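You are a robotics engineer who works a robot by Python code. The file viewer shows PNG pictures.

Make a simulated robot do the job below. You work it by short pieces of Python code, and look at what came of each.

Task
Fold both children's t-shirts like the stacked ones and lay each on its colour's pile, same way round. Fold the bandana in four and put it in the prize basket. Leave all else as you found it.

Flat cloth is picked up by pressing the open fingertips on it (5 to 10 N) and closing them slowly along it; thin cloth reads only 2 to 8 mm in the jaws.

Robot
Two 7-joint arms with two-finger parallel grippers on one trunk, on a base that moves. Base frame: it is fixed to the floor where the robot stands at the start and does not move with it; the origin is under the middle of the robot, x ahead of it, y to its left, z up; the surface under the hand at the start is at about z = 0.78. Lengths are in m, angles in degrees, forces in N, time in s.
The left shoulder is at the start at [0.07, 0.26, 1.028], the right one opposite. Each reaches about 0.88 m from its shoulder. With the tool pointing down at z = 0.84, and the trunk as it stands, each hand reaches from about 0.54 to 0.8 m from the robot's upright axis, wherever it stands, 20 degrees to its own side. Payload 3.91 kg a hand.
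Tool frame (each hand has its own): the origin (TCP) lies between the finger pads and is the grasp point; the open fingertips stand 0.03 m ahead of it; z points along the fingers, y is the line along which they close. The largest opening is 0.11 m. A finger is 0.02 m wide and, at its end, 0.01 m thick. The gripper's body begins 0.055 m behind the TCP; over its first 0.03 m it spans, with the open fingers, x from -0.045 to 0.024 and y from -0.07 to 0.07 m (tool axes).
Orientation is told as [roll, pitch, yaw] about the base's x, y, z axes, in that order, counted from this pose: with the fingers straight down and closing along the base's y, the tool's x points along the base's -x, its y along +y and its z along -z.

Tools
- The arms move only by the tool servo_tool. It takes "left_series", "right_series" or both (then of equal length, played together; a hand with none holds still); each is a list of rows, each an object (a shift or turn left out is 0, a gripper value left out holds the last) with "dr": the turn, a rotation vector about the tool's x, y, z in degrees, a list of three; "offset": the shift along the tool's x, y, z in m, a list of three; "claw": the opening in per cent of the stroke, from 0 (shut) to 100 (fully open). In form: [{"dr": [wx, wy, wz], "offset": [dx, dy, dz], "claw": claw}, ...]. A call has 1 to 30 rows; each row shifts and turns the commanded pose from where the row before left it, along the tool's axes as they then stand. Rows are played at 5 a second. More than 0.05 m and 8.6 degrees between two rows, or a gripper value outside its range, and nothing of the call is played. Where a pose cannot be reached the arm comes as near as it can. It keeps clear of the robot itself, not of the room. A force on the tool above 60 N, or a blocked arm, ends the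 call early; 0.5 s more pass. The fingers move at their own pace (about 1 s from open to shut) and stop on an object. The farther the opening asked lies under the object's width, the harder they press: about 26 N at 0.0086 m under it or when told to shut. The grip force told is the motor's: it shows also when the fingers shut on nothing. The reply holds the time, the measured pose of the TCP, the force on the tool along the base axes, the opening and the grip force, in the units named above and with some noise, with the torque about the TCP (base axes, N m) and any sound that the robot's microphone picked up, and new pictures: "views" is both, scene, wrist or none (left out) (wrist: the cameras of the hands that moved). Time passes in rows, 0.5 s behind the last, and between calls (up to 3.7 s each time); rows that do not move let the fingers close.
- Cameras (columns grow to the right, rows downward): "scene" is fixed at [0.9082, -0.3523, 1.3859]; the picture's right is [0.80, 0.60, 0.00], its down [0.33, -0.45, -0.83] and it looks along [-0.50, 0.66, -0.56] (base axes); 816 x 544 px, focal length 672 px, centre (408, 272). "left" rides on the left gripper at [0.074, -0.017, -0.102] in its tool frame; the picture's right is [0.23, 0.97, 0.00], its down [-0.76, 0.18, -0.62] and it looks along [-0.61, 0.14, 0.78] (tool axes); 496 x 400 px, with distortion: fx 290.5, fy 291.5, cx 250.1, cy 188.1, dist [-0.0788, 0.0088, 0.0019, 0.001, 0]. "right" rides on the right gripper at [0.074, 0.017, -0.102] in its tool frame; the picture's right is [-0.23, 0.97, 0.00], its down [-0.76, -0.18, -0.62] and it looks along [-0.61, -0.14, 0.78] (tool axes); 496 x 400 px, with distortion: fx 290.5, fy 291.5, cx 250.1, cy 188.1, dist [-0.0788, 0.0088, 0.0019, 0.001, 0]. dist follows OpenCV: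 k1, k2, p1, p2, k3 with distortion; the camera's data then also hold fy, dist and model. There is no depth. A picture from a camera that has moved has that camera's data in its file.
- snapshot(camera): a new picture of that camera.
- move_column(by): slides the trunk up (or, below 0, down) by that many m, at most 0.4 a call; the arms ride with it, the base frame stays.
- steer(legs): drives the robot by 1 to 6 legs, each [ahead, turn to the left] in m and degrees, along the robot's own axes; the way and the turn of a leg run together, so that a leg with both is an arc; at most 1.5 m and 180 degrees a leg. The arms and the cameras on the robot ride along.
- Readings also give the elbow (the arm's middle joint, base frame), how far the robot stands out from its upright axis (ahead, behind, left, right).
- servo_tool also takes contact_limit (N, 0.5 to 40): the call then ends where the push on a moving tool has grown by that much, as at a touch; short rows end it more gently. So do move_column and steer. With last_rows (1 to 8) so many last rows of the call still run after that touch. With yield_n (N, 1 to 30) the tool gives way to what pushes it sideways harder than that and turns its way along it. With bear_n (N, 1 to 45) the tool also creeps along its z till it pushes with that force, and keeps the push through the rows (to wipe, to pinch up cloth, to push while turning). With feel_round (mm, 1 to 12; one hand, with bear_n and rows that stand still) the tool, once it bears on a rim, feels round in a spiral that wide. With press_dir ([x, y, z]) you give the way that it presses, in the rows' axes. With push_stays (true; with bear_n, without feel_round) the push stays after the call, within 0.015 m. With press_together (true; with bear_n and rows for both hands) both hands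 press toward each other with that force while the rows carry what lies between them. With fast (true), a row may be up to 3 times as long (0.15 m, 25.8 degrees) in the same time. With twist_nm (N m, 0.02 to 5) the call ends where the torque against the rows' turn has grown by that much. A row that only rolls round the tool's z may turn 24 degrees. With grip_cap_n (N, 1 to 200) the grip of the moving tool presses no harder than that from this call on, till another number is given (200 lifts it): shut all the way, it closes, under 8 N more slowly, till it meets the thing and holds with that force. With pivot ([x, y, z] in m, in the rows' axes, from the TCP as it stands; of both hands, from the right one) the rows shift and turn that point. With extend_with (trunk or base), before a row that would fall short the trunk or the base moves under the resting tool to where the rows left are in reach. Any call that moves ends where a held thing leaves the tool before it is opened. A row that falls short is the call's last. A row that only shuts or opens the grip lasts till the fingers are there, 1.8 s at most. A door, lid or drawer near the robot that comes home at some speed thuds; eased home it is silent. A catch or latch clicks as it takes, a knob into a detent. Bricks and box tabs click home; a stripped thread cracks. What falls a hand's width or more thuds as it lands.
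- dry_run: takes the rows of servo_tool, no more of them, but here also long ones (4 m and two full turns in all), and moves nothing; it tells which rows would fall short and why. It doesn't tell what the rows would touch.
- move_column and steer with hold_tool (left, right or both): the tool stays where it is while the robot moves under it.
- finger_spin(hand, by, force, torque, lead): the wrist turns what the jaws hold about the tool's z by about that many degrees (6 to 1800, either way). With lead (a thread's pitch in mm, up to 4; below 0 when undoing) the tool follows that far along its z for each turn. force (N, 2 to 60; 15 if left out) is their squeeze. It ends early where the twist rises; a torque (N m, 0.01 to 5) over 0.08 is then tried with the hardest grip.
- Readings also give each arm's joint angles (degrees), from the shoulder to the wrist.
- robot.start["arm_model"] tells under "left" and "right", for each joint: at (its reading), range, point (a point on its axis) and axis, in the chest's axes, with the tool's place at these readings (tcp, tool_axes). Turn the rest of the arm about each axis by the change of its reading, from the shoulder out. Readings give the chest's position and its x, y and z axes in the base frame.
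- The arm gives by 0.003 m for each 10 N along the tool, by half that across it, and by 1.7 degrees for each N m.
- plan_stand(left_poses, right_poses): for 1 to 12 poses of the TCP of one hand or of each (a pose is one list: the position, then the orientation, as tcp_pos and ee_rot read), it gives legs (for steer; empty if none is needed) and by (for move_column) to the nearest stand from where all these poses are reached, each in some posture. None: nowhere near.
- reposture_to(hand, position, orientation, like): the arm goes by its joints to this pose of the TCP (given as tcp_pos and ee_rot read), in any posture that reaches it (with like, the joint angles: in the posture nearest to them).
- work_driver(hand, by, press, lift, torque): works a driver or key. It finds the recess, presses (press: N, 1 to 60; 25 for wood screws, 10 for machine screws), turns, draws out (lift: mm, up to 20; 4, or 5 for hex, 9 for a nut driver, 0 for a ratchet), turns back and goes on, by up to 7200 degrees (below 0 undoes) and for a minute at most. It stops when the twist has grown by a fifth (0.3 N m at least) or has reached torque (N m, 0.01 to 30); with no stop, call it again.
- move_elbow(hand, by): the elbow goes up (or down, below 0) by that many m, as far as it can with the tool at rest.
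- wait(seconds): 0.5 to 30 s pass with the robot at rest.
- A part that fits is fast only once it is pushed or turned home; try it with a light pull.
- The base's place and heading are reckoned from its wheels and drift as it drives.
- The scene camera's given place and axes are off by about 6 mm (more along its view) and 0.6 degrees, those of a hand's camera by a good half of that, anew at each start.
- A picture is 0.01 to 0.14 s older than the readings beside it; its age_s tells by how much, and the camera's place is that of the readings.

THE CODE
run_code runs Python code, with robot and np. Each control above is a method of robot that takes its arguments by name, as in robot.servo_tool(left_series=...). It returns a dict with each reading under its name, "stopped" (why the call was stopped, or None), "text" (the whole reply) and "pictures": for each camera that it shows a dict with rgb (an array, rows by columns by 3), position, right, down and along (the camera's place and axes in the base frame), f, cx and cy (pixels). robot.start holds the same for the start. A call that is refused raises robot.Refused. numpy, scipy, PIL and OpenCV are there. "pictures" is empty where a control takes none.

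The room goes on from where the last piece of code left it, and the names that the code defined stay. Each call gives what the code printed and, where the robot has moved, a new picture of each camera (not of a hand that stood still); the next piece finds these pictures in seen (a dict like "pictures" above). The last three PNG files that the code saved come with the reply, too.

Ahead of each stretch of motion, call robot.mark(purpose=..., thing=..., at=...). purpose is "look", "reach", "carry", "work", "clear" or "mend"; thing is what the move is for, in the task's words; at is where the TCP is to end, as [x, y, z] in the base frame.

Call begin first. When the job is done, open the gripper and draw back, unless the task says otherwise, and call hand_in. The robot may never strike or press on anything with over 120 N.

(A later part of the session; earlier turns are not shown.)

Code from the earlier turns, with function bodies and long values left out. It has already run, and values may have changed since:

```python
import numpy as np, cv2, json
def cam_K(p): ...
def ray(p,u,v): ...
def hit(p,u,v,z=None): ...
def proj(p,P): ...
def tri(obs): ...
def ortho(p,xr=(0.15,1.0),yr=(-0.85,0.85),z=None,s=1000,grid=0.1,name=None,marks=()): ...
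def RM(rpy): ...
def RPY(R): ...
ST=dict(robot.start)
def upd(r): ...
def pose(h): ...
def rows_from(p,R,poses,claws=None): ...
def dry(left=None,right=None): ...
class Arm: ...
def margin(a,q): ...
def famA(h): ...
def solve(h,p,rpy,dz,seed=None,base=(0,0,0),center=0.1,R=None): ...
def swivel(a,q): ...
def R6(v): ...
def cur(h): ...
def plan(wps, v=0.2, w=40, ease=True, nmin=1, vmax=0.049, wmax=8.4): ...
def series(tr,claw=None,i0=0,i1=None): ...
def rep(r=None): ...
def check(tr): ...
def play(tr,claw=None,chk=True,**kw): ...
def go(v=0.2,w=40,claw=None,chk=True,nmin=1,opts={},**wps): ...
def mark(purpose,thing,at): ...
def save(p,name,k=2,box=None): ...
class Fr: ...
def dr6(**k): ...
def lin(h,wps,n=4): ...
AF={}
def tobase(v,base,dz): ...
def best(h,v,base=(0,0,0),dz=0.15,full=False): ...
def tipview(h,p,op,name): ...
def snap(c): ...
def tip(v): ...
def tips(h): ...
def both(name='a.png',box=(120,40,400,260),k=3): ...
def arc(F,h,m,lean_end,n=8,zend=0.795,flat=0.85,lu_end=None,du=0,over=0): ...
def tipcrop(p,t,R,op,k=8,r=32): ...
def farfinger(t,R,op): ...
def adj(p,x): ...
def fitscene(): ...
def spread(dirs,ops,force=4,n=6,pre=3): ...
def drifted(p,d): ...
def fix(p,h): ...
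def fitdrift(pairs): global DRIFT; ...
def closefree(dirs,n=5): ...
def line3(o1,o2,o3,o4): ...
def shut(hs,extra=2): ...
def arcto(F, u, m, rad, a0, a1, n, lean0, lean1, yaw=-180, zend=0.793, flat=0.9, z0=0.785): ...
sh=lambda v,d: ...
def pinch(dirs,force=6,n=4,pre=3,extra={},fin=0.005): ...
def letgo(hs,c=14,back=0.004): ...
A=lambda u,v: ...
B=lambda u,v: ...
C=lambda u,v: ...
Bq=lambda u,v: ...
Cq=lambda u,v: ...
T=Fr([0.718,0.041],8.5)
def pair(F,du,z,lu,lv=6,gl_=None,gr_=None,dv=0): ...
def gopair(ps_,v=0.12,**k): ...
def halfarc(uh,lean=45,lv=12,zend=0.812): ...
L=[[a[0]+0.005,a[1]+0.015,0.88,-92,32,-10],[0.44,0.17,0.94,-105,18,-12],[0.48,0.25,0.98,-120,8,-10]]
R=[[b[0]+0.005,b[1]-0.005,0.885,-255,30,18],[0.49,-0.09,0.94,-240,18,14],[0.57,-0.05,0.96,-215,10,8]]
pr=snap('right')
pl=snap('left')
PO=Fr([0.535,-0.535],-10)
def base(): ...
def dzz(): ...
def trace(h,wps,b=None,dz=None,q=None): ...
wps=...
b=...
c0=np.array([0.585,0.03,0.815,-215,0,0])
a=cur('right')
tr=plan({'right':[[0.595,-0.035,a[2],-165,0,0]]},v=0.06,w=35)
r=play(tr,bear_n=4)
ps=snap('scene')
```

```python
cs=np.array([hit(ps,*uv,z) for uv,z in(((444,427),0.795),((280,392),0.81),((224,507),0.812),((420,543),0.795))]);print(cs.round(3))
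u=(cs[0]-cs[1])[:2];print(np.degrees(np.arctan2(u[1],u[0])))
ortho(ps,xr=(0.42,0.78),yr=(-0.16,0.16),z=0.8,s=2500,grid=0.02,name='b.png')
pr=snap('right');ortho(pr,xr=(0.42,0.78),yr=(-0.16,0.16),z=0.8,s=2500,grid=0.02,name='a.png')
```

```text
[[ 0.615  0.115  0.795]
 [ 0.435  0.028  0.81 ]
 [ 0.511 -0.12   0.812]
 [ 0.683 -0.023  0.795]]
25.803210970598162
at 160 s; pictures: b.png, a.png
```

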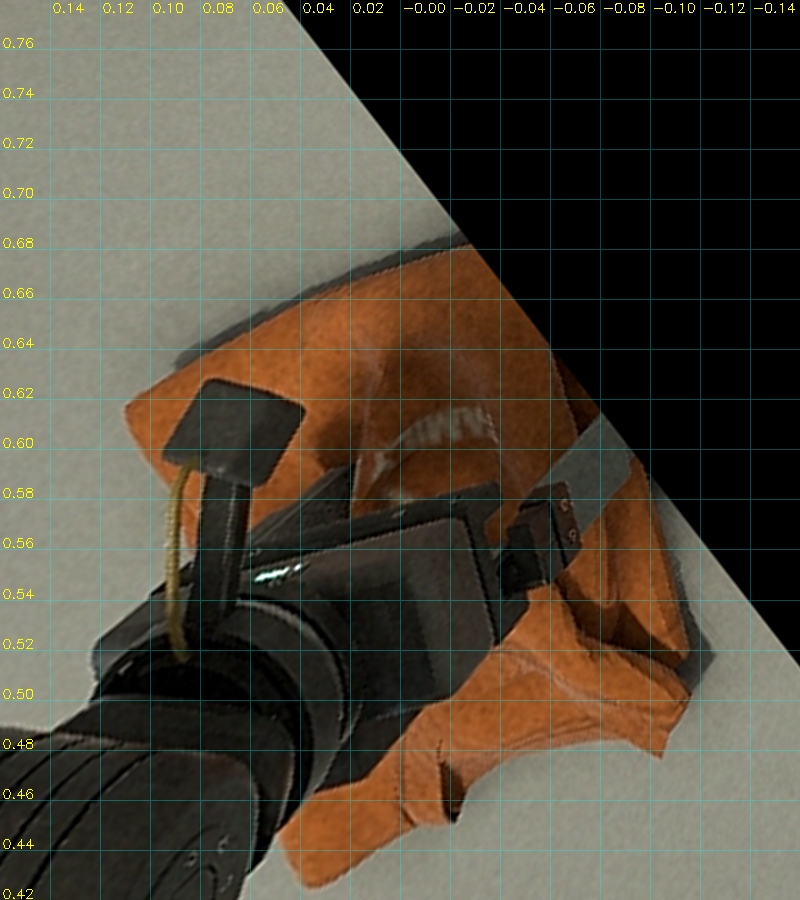

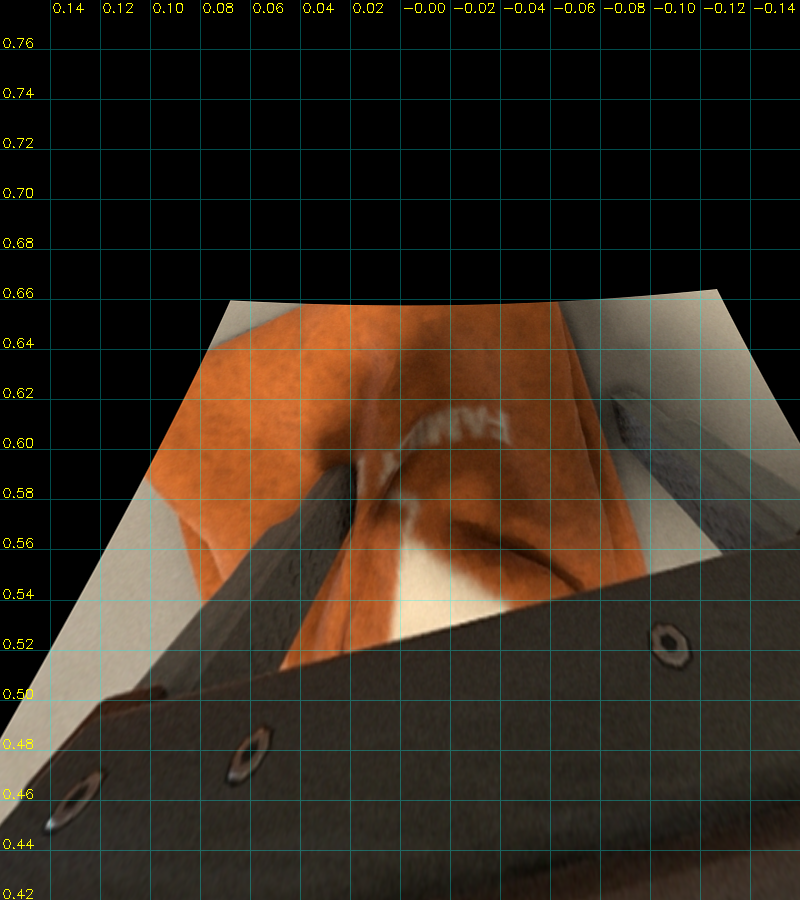

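```python
a=cur('right');c0=np.array([0.567,-0.002,0.792,-190,0,0])
mark('mend','turn the folded orange t-shirt round',tip(c0))
r=go(v=0.1,right=[sh(a,[0,0,0.04]),tip(c0+[0,0,0.045,0,0,0]),tip(c0)]);rep(r)
r=upd(robot.servo_tool(right_series=[{}]*5,bear_n=6));rep(r)
```

```text
left [   0.482    0.251    0.979 -119.999    7.864  -10.123] F [0.0, 0.3, 0.5] op 0.0124 g 0.1 q [115.1, 33.9, -118.3, 113.1, -57.2, 9.4, 43.2]
right [   0.567   -0.003    0.822 -189.9      0.       0.   ] F [0.7, 0.2, 1.7] op 0.11 g 0.2 q [93.7, -0.1, -121.8, 71.4, -60.6, 13.2, -0.4]
t 162.9 base [-0.0091, -0.0046, 6.0] chest [-0.012, -0.002, 1.1829] stopped None
  > right joints allow a turn about the tool's z of: [180.0, -180.0]
left [   0.482    0.251    0.979 -119.999    7.864  -10.123] F [-0.1, 0.3, 0.3] op 0.0124 g 0.1 q [115.1, 33.9, -118.3, 113.1, -57.2, 9.4, 43.2]
right [   0.567   -0.003    0.82  -189.9      0.081   -0.116] F [0.4, 0.4, 4.9] op 0.11 g 0.1 q [93.5, -0.2, -121.9, 71.1, -60.6, 13.2, -0.5]
t 164.4 base [-0.0091, -0.0046, 6.0] chest [-0.0123, -0.0021, 1.1829] stopped None
  > right joints allow a turn about the tool's z of: [180.0, -180.0]
at 164 s; pictures: scene, right
```

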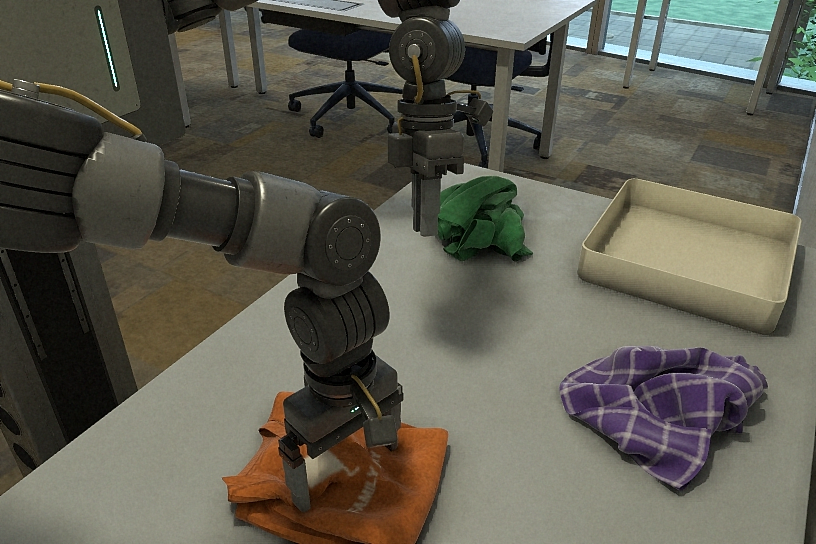

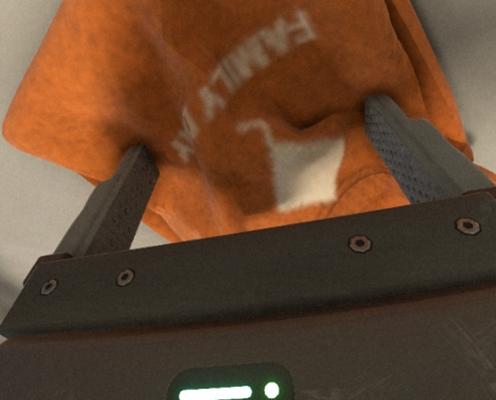

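```python
a=cur('right')
mark('work','turn the folded orange t-shirt round',[0.63,-0.11,a[2]])
r=play(plan({'right':[[0.59,-0.04,a[2],-135,0,0]]},v=0.06,w=35),bear_n=5);rep(r)
save(snap('right'),'a.png',1.5)
if True:
    r=play(plan({'right':[[0.63,-0.11,a[2],-40,0,0]]},v=0.06,w=35),bear_n=5);rep(r)
```

```text
left [   0.482    0.251    0.979 -119.999    7.864  -10.123] F [-0.1, 0.3, 0.5] op 0.0124 g 0.1 q [115.1, 33.9, -118.3, 113.1, -57.2, 9.4, 43.2]
right [   0.589   -0.039    0.82  -135.2     -0.142   -0.141] F [-0.4, 1.1, 4.9] op 0.1098 g 0.1 q [98.2, 0.5, -134.6, 72.3, -48.9, 20.4, -52.9]
t 166.6 base [-0.0091, -0.0046, 6.0] chest [-0.0125, -0.0019, 1.1828] stopped None
  > right joints allow a turn about the tool's z of: [240.0, -120.0]
left [   0.482    0.251    0.979 -119.999    7.864  -10.123] F [-0.1, 0.3, 0.4] op 0.0124 g 0.0 q [115.1, 33.9, -118.3, 113.1, -57.2, 9.4, 43.2]
right [  0.63   -0.11    0.82  -39.9     0.244   0.448] F [0.2, 1.1, 4.5] op 0.1098 g 0.0 q [101.0, 3.8, -147.7, 70.2, -36.5, 27.2, -150.0]
t 171.3 base [-0.0091, -0.0046, 6.0] chest [-0.0122, -0.0017, 1.1828] stopped None
  > right joints allow a turn about the tool's z of: [350.0, -20.0]
at 171 s; pictures: scene, right, a.png
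```

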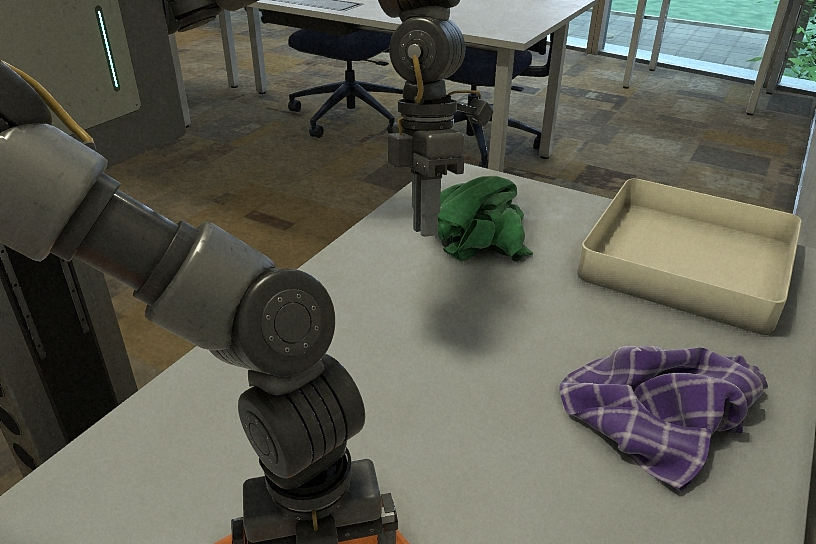

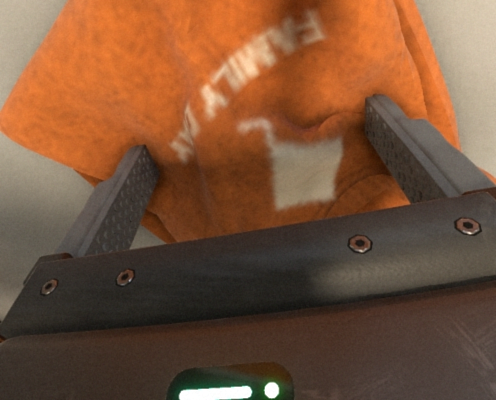

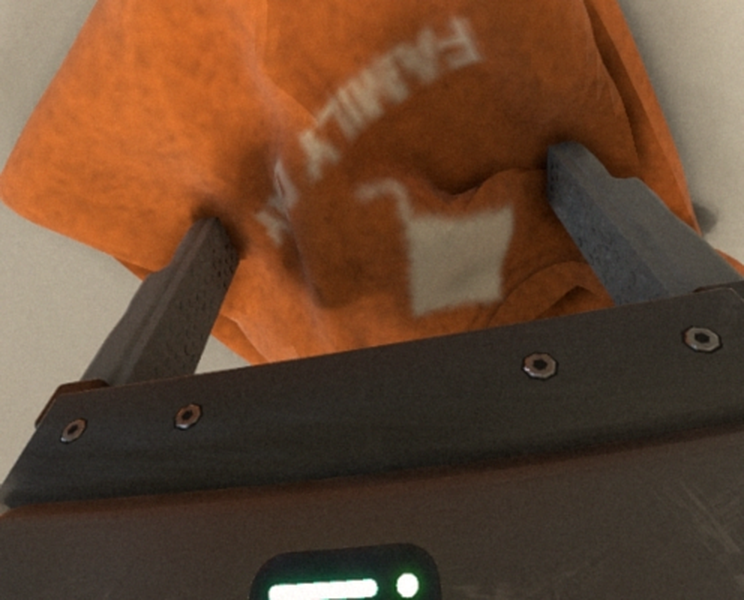

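```python
a=cur('right')
mark('reach','orange t-shirt, its fold',[0.56,-0.06,0.98])
r=go(v=0.15,right=[sh(a,[0,0,0.05]),[0.57,-0.06,0.99,-98,18,3]]);rep(r)
pr=snap('right');ortho(pr,xr=(0.46,0.8),yr=(-0.27,0.05),z=0.803,s=3000,grid=0.02,name='a.png');save(pr,'b.png',3,(0,0,496,260))
```

```text
left [   0.482    0.25     0.979 -119.999    7.864  -10.123] F [0.1, 0.3, 0.5] op 0.0124 g 0.0 q [115.1, 33.9, -118.3, 113.1, -57.1, 9.4, 43.2]
right [  0.57   -0.06    0.988 -98.166  17.9     2.561] F [0.8, 0.5, -0.4] op 0.11 g 0.1 q [113.5, 14.6, -115.4, 102.2, -64.7, 0.2, -79.5]
t 175.1 base [-0.0091, -0.0046, 6.0] chest [-0.0117, -0.0022, 1.183] stopped None
  > right joints allow a turn about the tool's z of: [250.0, -100.0]
at 175 s; pictures: scene, right, a.png, b.png
```

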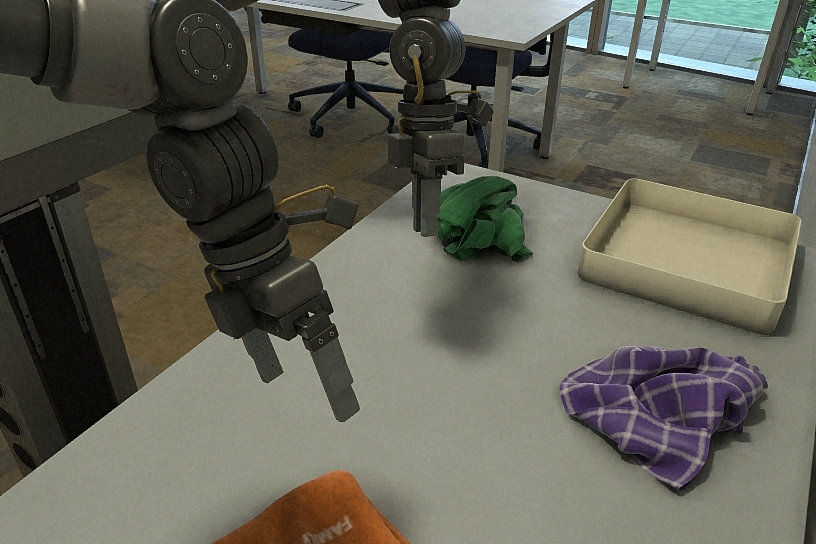

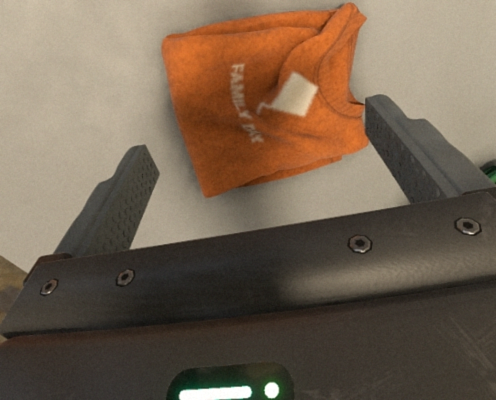

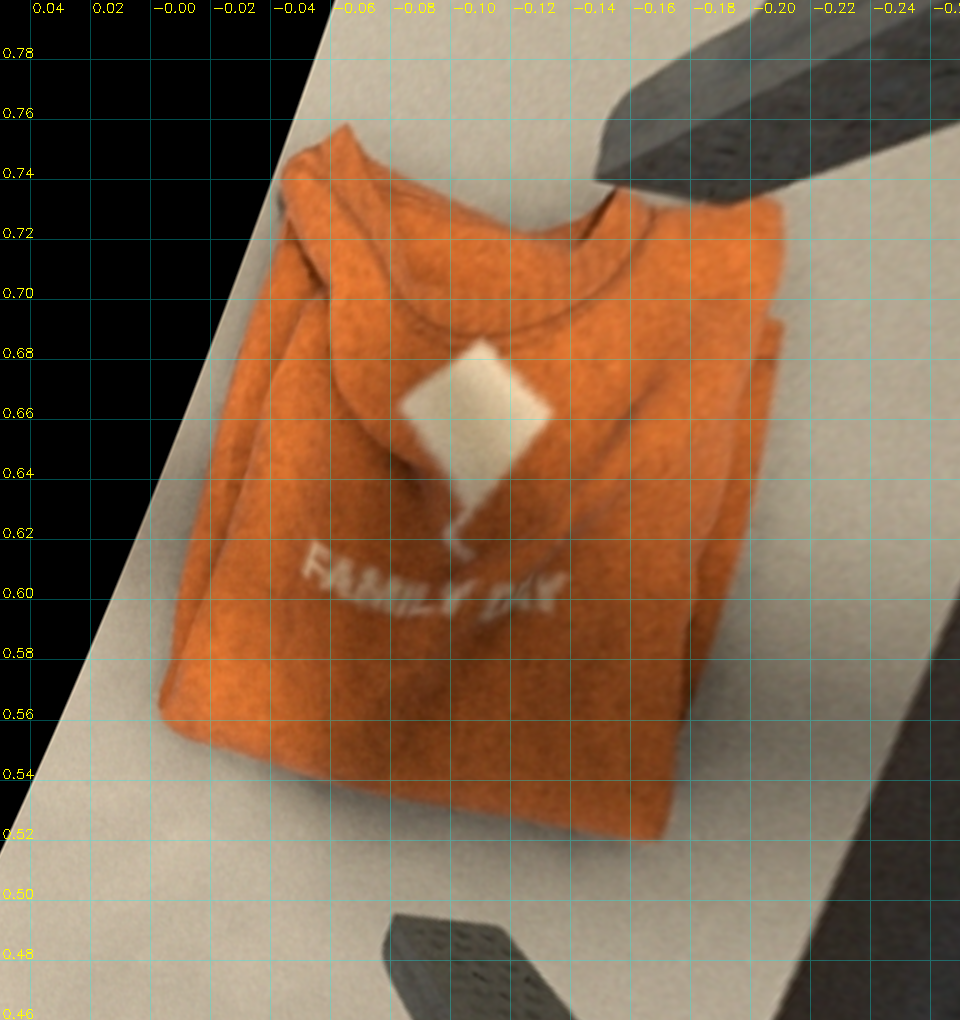

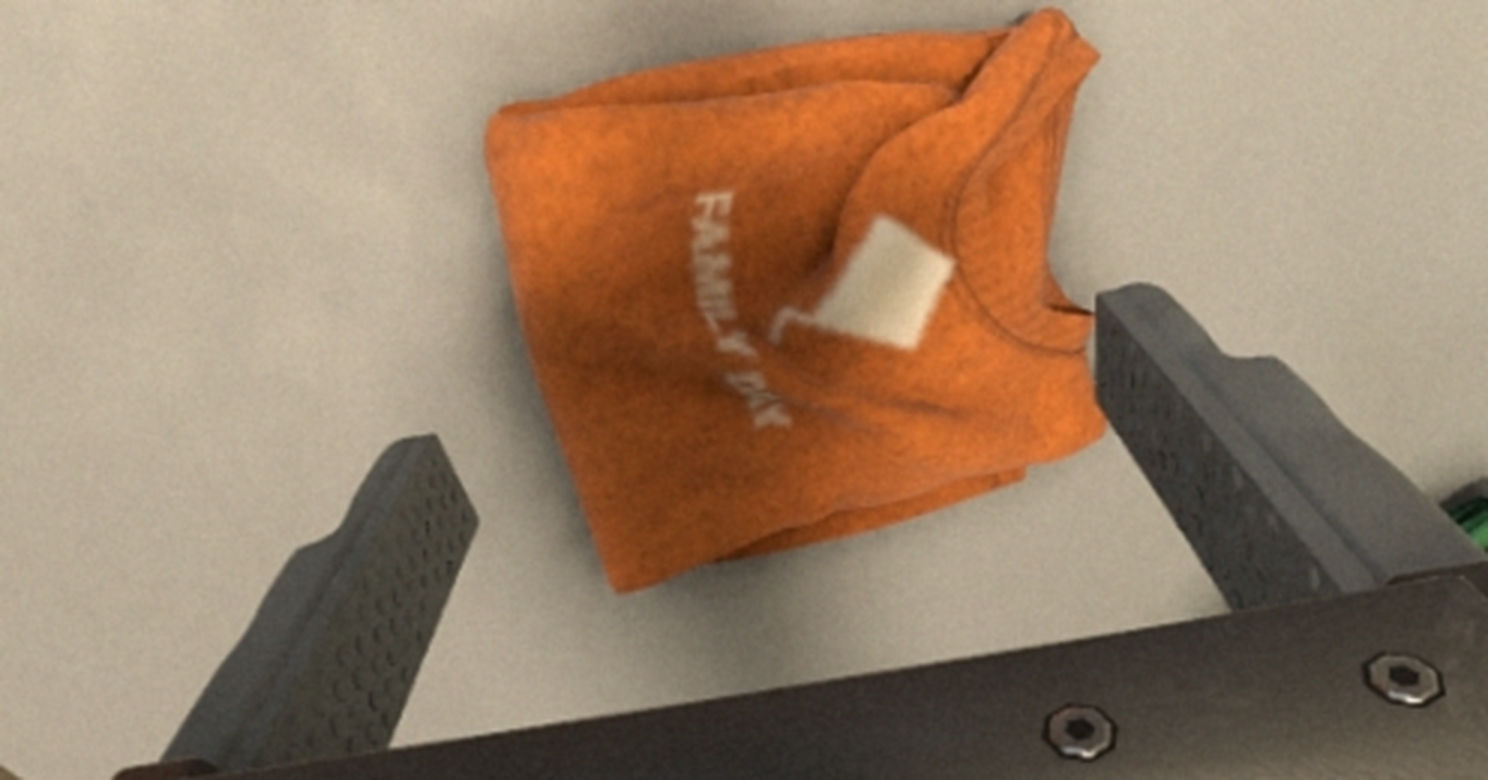

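```python
K=Fr([0.535,-0.089],-12)
g=K.P(0.021,0,0.7935,yaw=-90,lu=20)
mark('reach','orange t-shirt, its fold',tip(g))
r=go(v=0.13,right=[tip(K.P(0.008,0,0.85,yaw=-90,lu=20)),tip(g)],claw={'right':45.5});rep(r)
save(snap('right'),'a.png',2)
r=closefree({'right':np.r_[K.u*0.018,-0.002]},n=6);rep(r)
save(snap('right'),'b.png',2)
```

```text
left [   0.482    0.251    0.979 -119.999    7.864  -10.123] F [0.0, 0.6, 0.6] op 0.0124 g 0.1 q [115.1, 33.9, -118.3, 113.1, -57.2, 9.4, 43.2]
right [   0.546   -0.091    0.821 -101.7     19.291   -3.995] F [0.2, 0.3, -0.1] op 0.0496 g 0.0 q [96.7, 11.2, -125.2, 101.0, -61.0, -18.7, -73.8]
t 177.1 base [-0.0091, -0.0046, 6.0] chest [-0.0116, -0.0021, 1.1829] stopped None
  > right joints allow a turn about the tool's z of: [250.0, -100.0]
left [   0.482    0.251    0.979 -119.999    7.864  -10.123] F [0.0, 0.6, 0.5] op 0.0124 g 0.1 q [114.9, 33.9, -118.3, 113.1, -57.1, 9.2, 43.1]
right [   0.563   -0.094    0.82  -101.653   19.649   -3.74 ] F [0.6, 0.5, 1.4] op 0.0065 g 11.2 q [96.6, 11.6, -126.2, 97.9, -58.7, -17.7, -77.1]
t 184.2 base [-0.0091, -0.0046, 6.0] chest [-0.0119, -0.002, 1.1845] stopped None
  > right joints allow a turn about the tool's z of: [260.0, -100.0]
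at 184 s; pictures: scene, right, a.png, b.png
```

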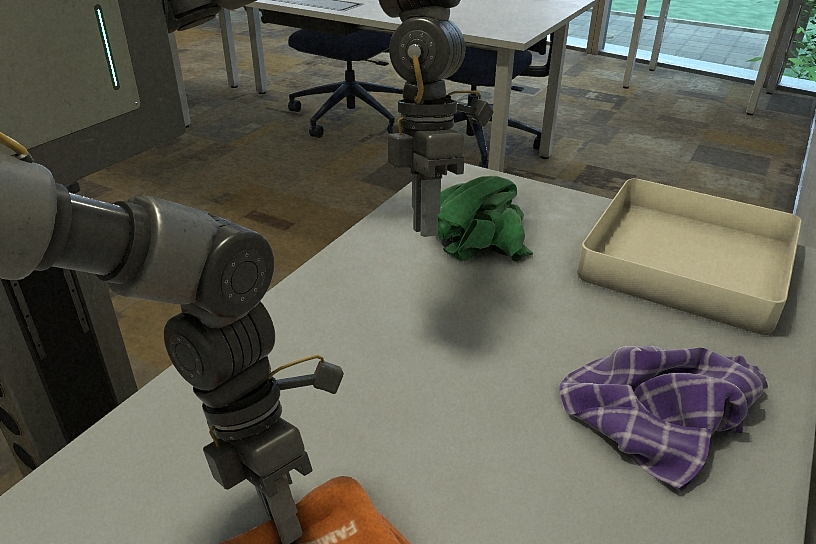

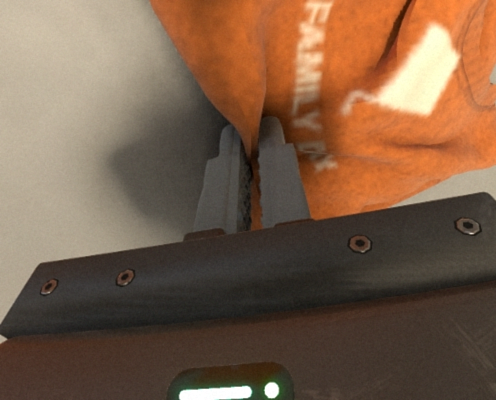

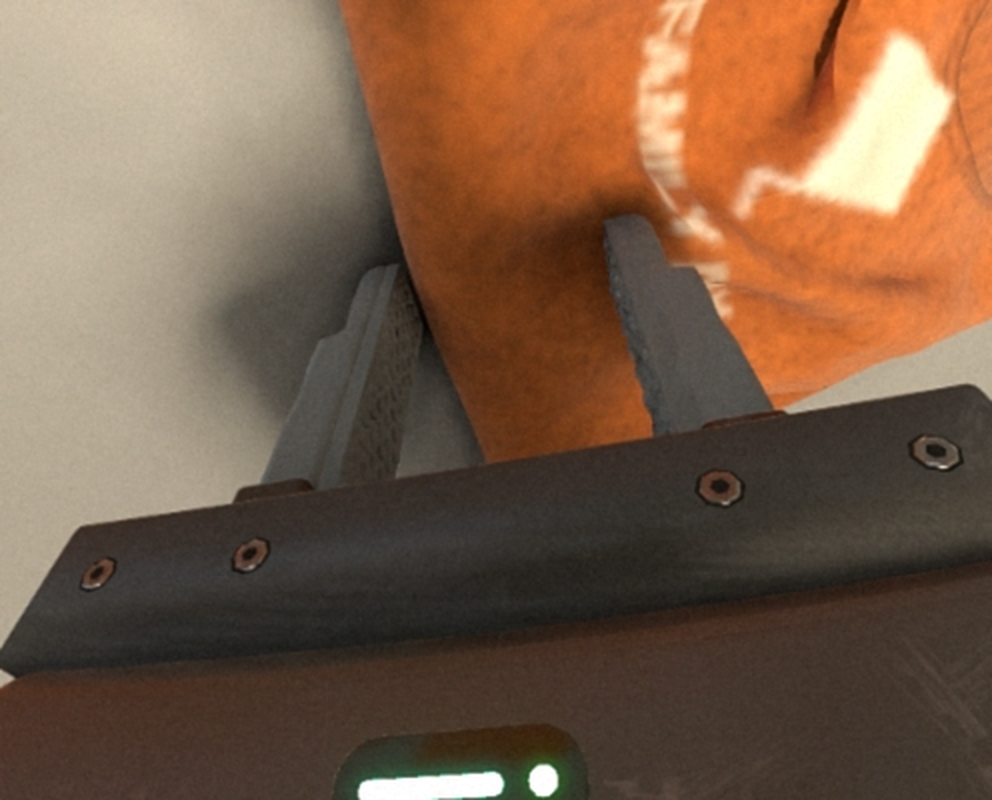

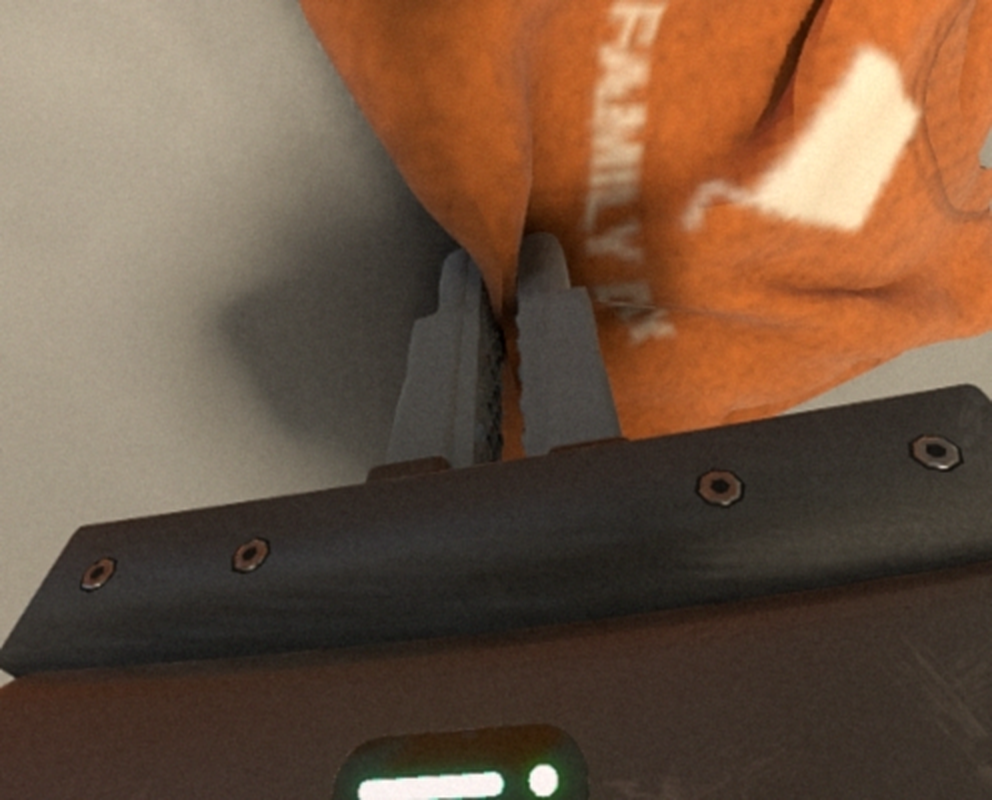

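```python
print(K.inv(tips('right')))
W=[tip(K.P(0.045,0,0.85,yaw=-90,lu=30)),tip(K.P(0.075,0,0.95,yaw=-90,lu=38)),tip(K.P(0.09,-0.01,1.05,yaw=-90,lu=40))]
mark('carry','orange t-shirt to its pile',W[-1])
r=go(v=0.13,right=W);rep(r)
ps=snap('scene');save(ps,'c.png',3,(150,250,540,544));pl=snap('left');save(pl,'b.png',3,(150,0,496,280))
```

```text
[0.03839971 0.00057779]
left [   0.482    0.25     0.978 -120.004    7.777  -10.073] F [-0.2, 0.4, 0.5] op 0.0124 g 0.0 q [115.6, 33.9, -118.1, 113.1, -57.4, 9.9, 43.3]
right [   0.602   -0.113    1.072 -101.964   39.109   -8.398] F [0.8, 0.4, -0.6] op 0.0053 g 26.3 q [126.6, 12.5, -122.7, 109.9, -70.7, -11.4, -69.3]
t 186.9 base [-0.0091, -0.0046, 6.0] chest [-0.0114, -0.0023, 1.1787] stopped None
  > right joints allow a turn about the tool's z of: [240.0, -110.0]
at 189 s; pictures: scene, right, c.png, b.png
```

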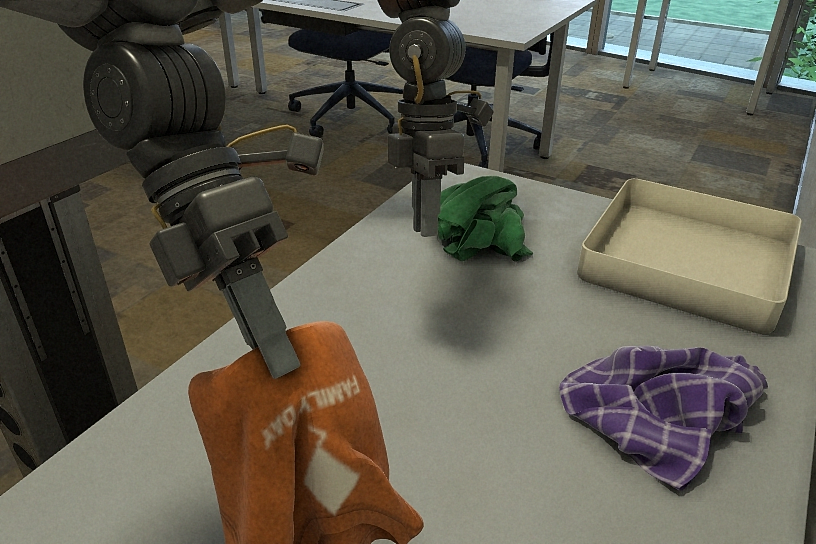

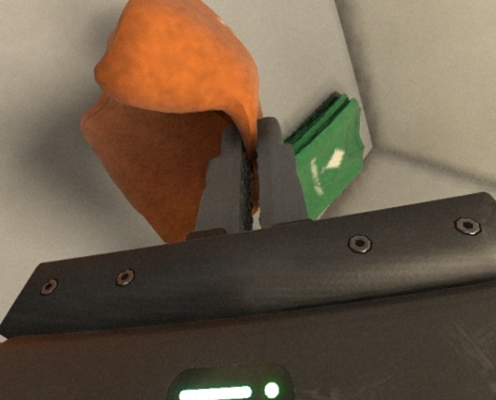

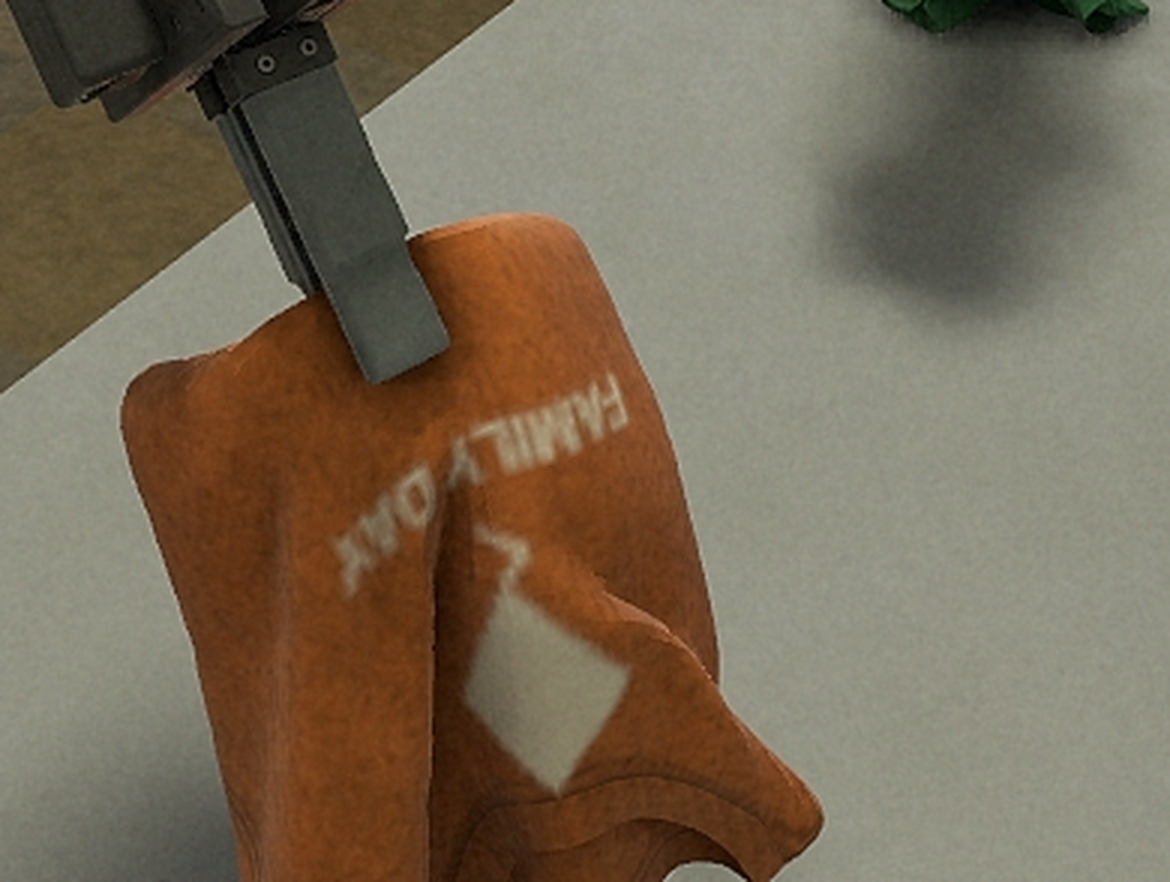

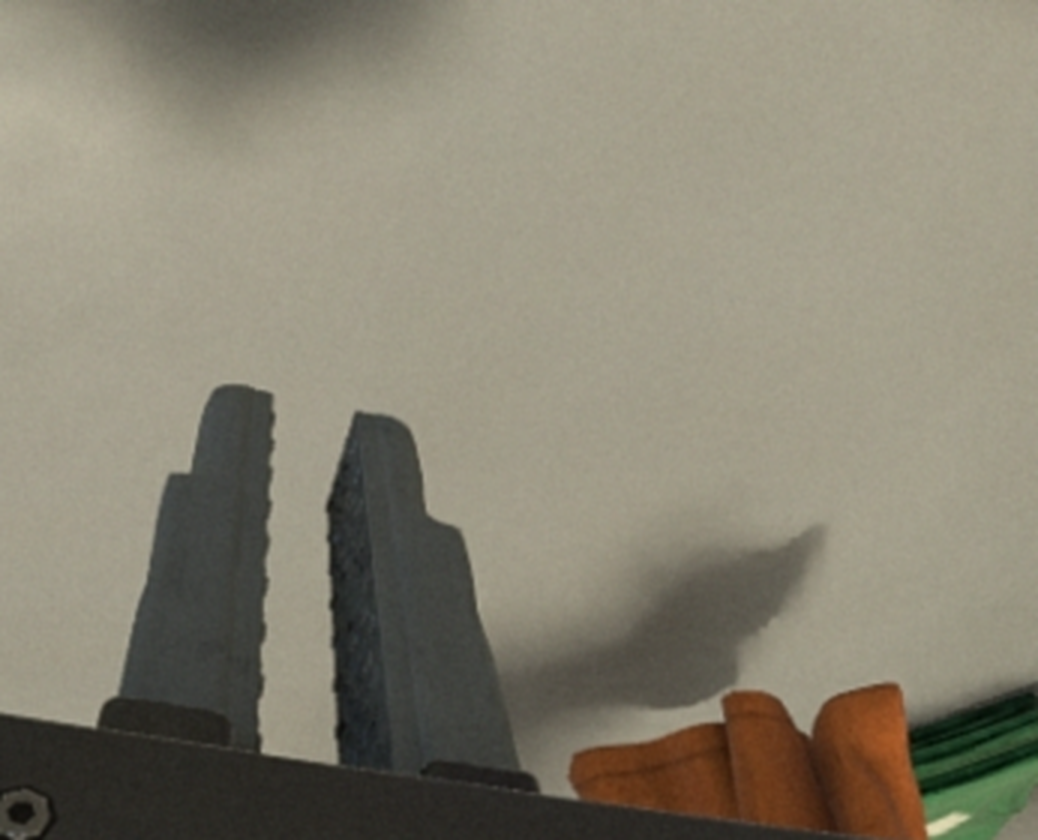

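```python
pr=snap('right')
for uv in((340,258),(392,231),(449,228)):
    X,e=tri([(pl,*uv),(pr,82,120)]);print(X.round(3),np.round(e,3),K.inv(X))
for uv in((340,258),(392,231),(449,228)):
    for y in(-0.03,-0.08,-0.15):
        r_=ray(pl,*uv);X=pl['position']+r_*(y-pl['position'][1])/r_[1];print(uv,X.round(3),proj(pr,X).round(0),proj(ps,X).round(0))
print(tips('right'),K.inv(tips('right')))
save(pr,'a.png',3,(40,0,400,260))
```

```text
[ 0.563 -0.112  0.851] [0.005 0.005] [ 0.03190959 -0.01670709]
[ 0.605 -0.094  0.855] [0.041 0.041] [0.06991498 0.00983166]
[ 0.628 -0.056  0.912] [0.072 0.072] [0.08372749 0.05113431]
(340, 258) [ 0.546 -0.03   0.89 ] [-15.  61.] [307. 414.]
(340, 258) [ 0.553 -0.08   0.867] [ 45. 106.] [277. 465.]
(340, 258) [ 0.563 -0.15   0.834] [101. 147.] [232. 544.]
(392, 231) [ 0.626 -0.03   0.876] [76. -0.] [369. 463.]
(392, 231) [ 0.644 -0.08   0.851] [124.  45.] [349. 526.]
(392, 231) [ 0.669 -0.15   0.815] [168.  87.] [317. 625.]
(449, 228) [ 0.694 -0.03   0.898] [154. -47.] [427. 484.]
(449, 228) [ 0.721 -0.08   0.876] [196.   1.] [417. 558.]
(449, 228) [ 0.759 -0.15   0.844] [234.  46.] [401. 677.]
[ 0.6213539  -0.11684853  1.0493187 ] [ 0.09025689 -0.00928598]
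at 190 s; pictures: a.png
```

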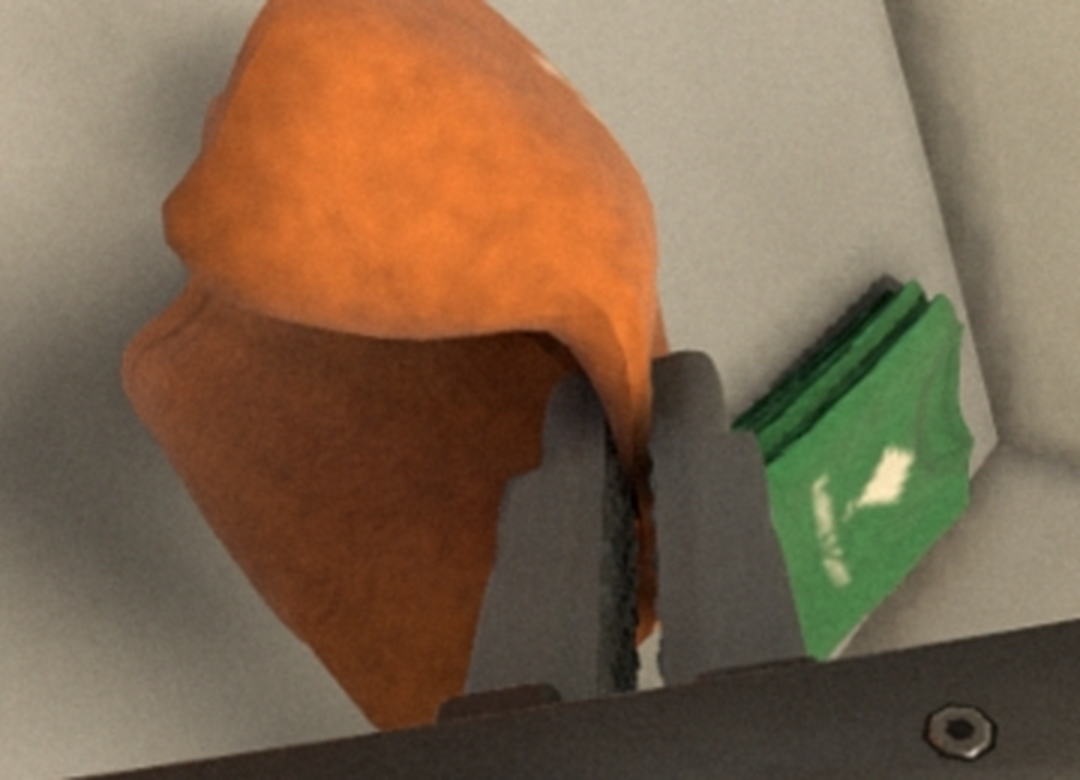

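```python
for b in (base(),(-0.01,0,-10),(-0.01,0,-22)):
    print(b)
    wps=[tip(K.P(0.13,-0.06,1.06,yaw=-90,lu=72)),tip(PO.P(0.07,0,1.06,yaw=-90,lu=75)),tip(PO.P(0.02,0,0.99,yaw=-90,lu=72)),tip(PO.P(-0.05,0,0.91,yaw=-90,lu=65)),tip(PO.P(-0.085,0,0.855,yaw=-90,lu=58))]
    trace('right',wps,b)
tr=plan({'right':wps});print(check(tr))
```

```text
[-0.0091, -0.0046, 6.0]
[   0.62   -0.17    1.07 -102.     70.43  -14.97] q [ 125.   -2. -146.  122.  -82.  -46.  -31.] m 1 err 0.0 elbow [ 0.41 -0.19  1.37]
[   0.58   -0.54    1.07 -100.     73.86  -13.02] q [  76.   96.  -87.  120.   -5.  -39. -173.] m 24 err 0.0 elbow [ 0.12 -0.63  1.18]
[   0.53   -0.53    1.   -100.     70.91  -12.5 ] q [  41.   99.  -76.  125.   21.  -41. -182.] m 19 err 0.0 elbow [ 0.11 -0.63  1.21]
[   0.46   -0.52    0.92 -100.     64.01  -11.29] q [  19.   98.  -78.  129.   43.  -40. -193.] m 15 err 0.0 elbow [ 0.13 -0.63  1.2 ]
[   0.43   -0.52    0.87 -100.     57.12  -10.07] q [   9.   96.  -76.  128.   44.  -40. -193.] m 16 err 0.0 elbow [ 0.13 -0.63  1.19]
(-0.01, 0, -10)
[   0.62   -0.17    1.07 -102.     70.43  -14.97] q [ 116.   -3. -124.  104.  -76.  -51.  -64.] m 8 err 0.0 elbow [ 0.36 -0.28  1.33]
[   0.58   -0.54    1.07 -100.     73.86  -13.02] q [  80.   69.  -85.  108.  -12.  -39. -174.] m 36 err 0.0 elbow [ 0.11 -0.63  1.15]
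[   0.53   -0.53    1.   -100.     70.91  -12.5 ] q [  51.   72.  -63.  115.   -6.  -42. -184.] m 29 err 0.0 elbow [ 0.07 -0.64  1.1 ]
[   0.46   -0.52    0.92 -100.     64.01  -11.29] q [  30.   75.  -55.  121.    1.  -43. -189.] m 23 err 0.0 elbow [ 0.03 -0.64  1.08]
[   0.43   -0.52    0.87 -100.     57.12  -10.07] q [  21.   75.  -51.  122.   -2.  -43. -188.] m 22 err 0.0 elbow [ 0.01 -0.63  1.07]
(-0.01, 0, -22)
[   0.62   -0.17    1.07 -102.     70.43  -14.97] q [ 101.   -5. -101.   90.  -68.  -60. -100.] m 16 err 0.0 elbow [ 0.32 -0.34  1.25]
[   0.58   -0.54    1.07 -100.     73.86  -13.02] q [  79.   49.  -80.   97.  -15.  -36. -178.] m 47 err 0.0 elbow [ 0.1  -0.61  1.13]
[   0.53   -0.53    1.   -100.     70.91  -12.5 ] q [  57.   52.  -62.  105.  -15.  -40. -189.] m 39 err 0.0 elbow [ 0.06 -0.61  1.05]
[   0.46   -0.52    0.92 -100.     64.01  -11.29] q [  41.   55.  -53.  112.  -16.  -43. -193.] m 32 err 0.0 elbow [ 0.   -0.61  1.01]
[   0.43   -0.52    0.87 -100.     57.12  -10.07] q [  34.   55.  -49.  113.  -21.  -44. -192.] m 31 err 0.0 elbow [-0.02 -0.6   1.  ]
right hand would fall short: row 22, 23, 24, 25 (row 22: joint 5, 7 at its end (1 is at the shoulder); short by 0.012 m and 0.0 degrees; another posture of the arm reaches the last pose; with extend_with the robot looks for a place from which the rows are in reach)
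at 190 s; pictures: scene
```

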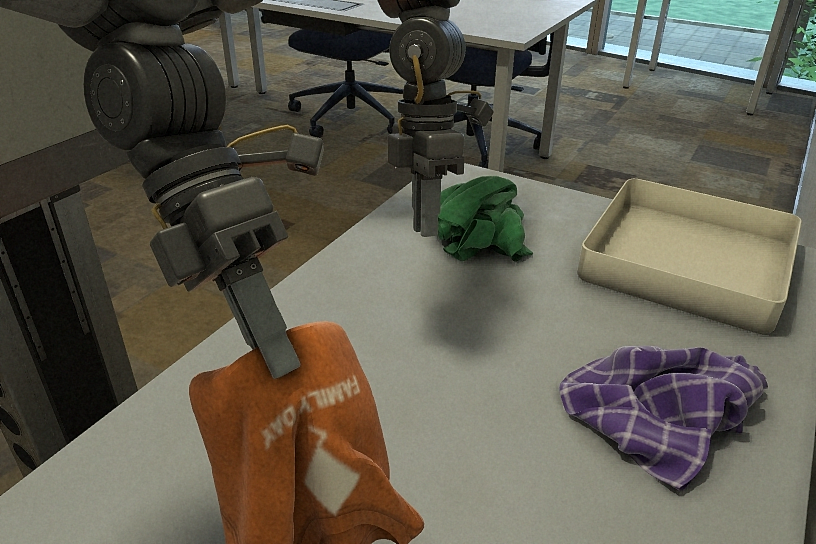

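```python
def virt(v,b,dz=None):
    # pose v as it would be reached from base b, expressed for the present base
    b0=base();d=b0[2]-b[2];c,s_=np.cos(np.radians(d)),np.sin(np.radians(d));M=np.array([[c,-s_],[s_,c]])
    v=np.array(v,float);o=v.copy();o[:2]=M@(v[:2]-b[:2])+b0[:2];o[3]+=d;o[4:6]=M@v[4:6]
    if dz is not None:o[2]-=dz
    return o
def vcheck(b,dz=None,**wps): return check(plan({h:[virt(v,np.array(b),dz) for v in l] for h,l in wps.items()}))
def laypath(F,leans,u0=0.075,z=0.85):
    return [tip(F.P(u,0,z+dz,yaw=-90,lu=l)) for (u,dz),l in zip(((u0,0.21),(u0-0.05,0.14),(-0.05,0.06),(-0.085,0.005)),leans)]
for b in (base(),(-0.01,0,-10),(-0.01,0,-22),(-0.08,0,-10)):
    for leans in((75,72,65,55),(72,65,55,45),(60,55,48,42)):
        print(b,leans,vcheck(b,right=laypath(PO,leans))[:130])
```

```text
[-0.0091, -0.0046, 6.0] (75, 72, 65, 55) right hand would fall short: row 22, 23, 24 (row 22: joint 5, 7 at its end (1 is at the shoulder); short by 0.026 m and 1.0 degree
[-0.0091, -0.0046, 6.0] (72, 65, 55, 45) every row is in reach
[-0.0091, -0.0046, 6.0] (60, 55, 48, 42) every row is in reach
(-0.01, 0, -10) (75, 72, 65, 55) right hand would fall short: row 16 (row 16: joint 3, 7 at its end (1 is at the shoulder); short by 0.03 m and 1.0 degrees; anothe
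(-0.01, 0, -10) (72, 65, 55, 45) every row is in reach
(-0.01, 0, -10) (60, 55, 48, 42) every row is in reach
(-0.01, 0, -22) (75, 72, 65, 55) every row is in reach
(-0.01, 0, -22) (72, 65, 55, 45) every row is in reach
(-0.01, 0, -22) (60, 55, 48, 42) every row is in reach
(-0.08, 0, -10) (75, 72, 65, 55) every row is in reach
(-0.08, 0, -10) (72, 65, 55, 45) every row is in reach
(-0.08, 0, -10) (60, 55, 48, 42) every row is in reach
at 190 s; pictures: scene
```

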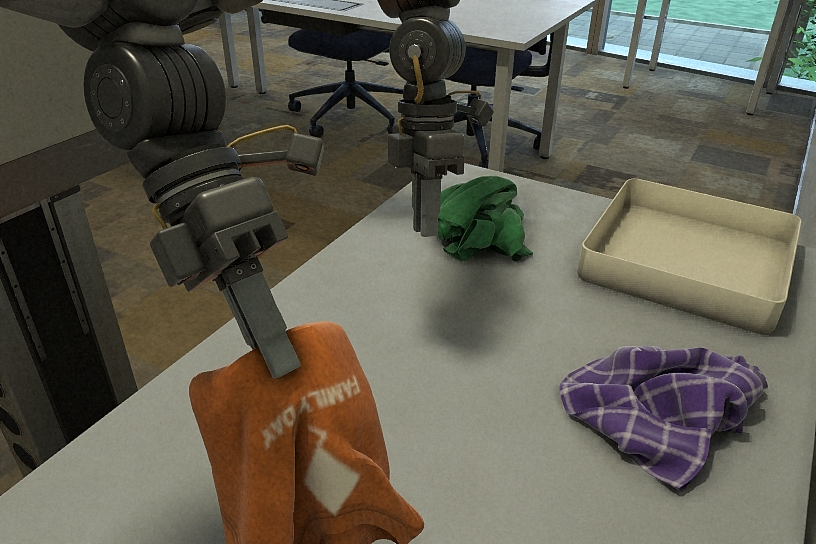

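```python
W=[tip([0.65,-0.30,1.08,-101,58,-11]),tip(PO.P(0.075,0,1.08,yaw=-90,lu=72))]
mark('carry','orange t-shirt to its pile',tip(PO.P(-0.085,0,0.855,yaw=-90,lu=45)))
r=go(v=0.15,right=W);rep(r)
pr=snap('right');save(pr,'a.png',3,(0,0,496,260));pl=snap('left')
```

```text
left [   0.482    0.25     0.979 -119.899    7.882  -10.109] F [-0.4, 0.4, 0.7] op 0.0124 g 0.1 q [115.5, 33.9, -118.1, 113.1, -57.4, 9.9, 43.3]
right [   0.58    -0.543    1.091 -100.227   70.931  -12.932] F [0.2, 0.3, -0.6] op 0.0051 g 26.0 q [118.9, 95.5, -115.8, 118.1, -25.9, -37.5, -167.0]
t 193.4 base [-0.0091, -0.0046, 6.0] chest [-0.0116, -0.0023, 1.1792] stopped None
  > right joints allow a turn about the tool's z of: [340.0, 0.0]
at 195 s; pictures: scene, right, a.png
```

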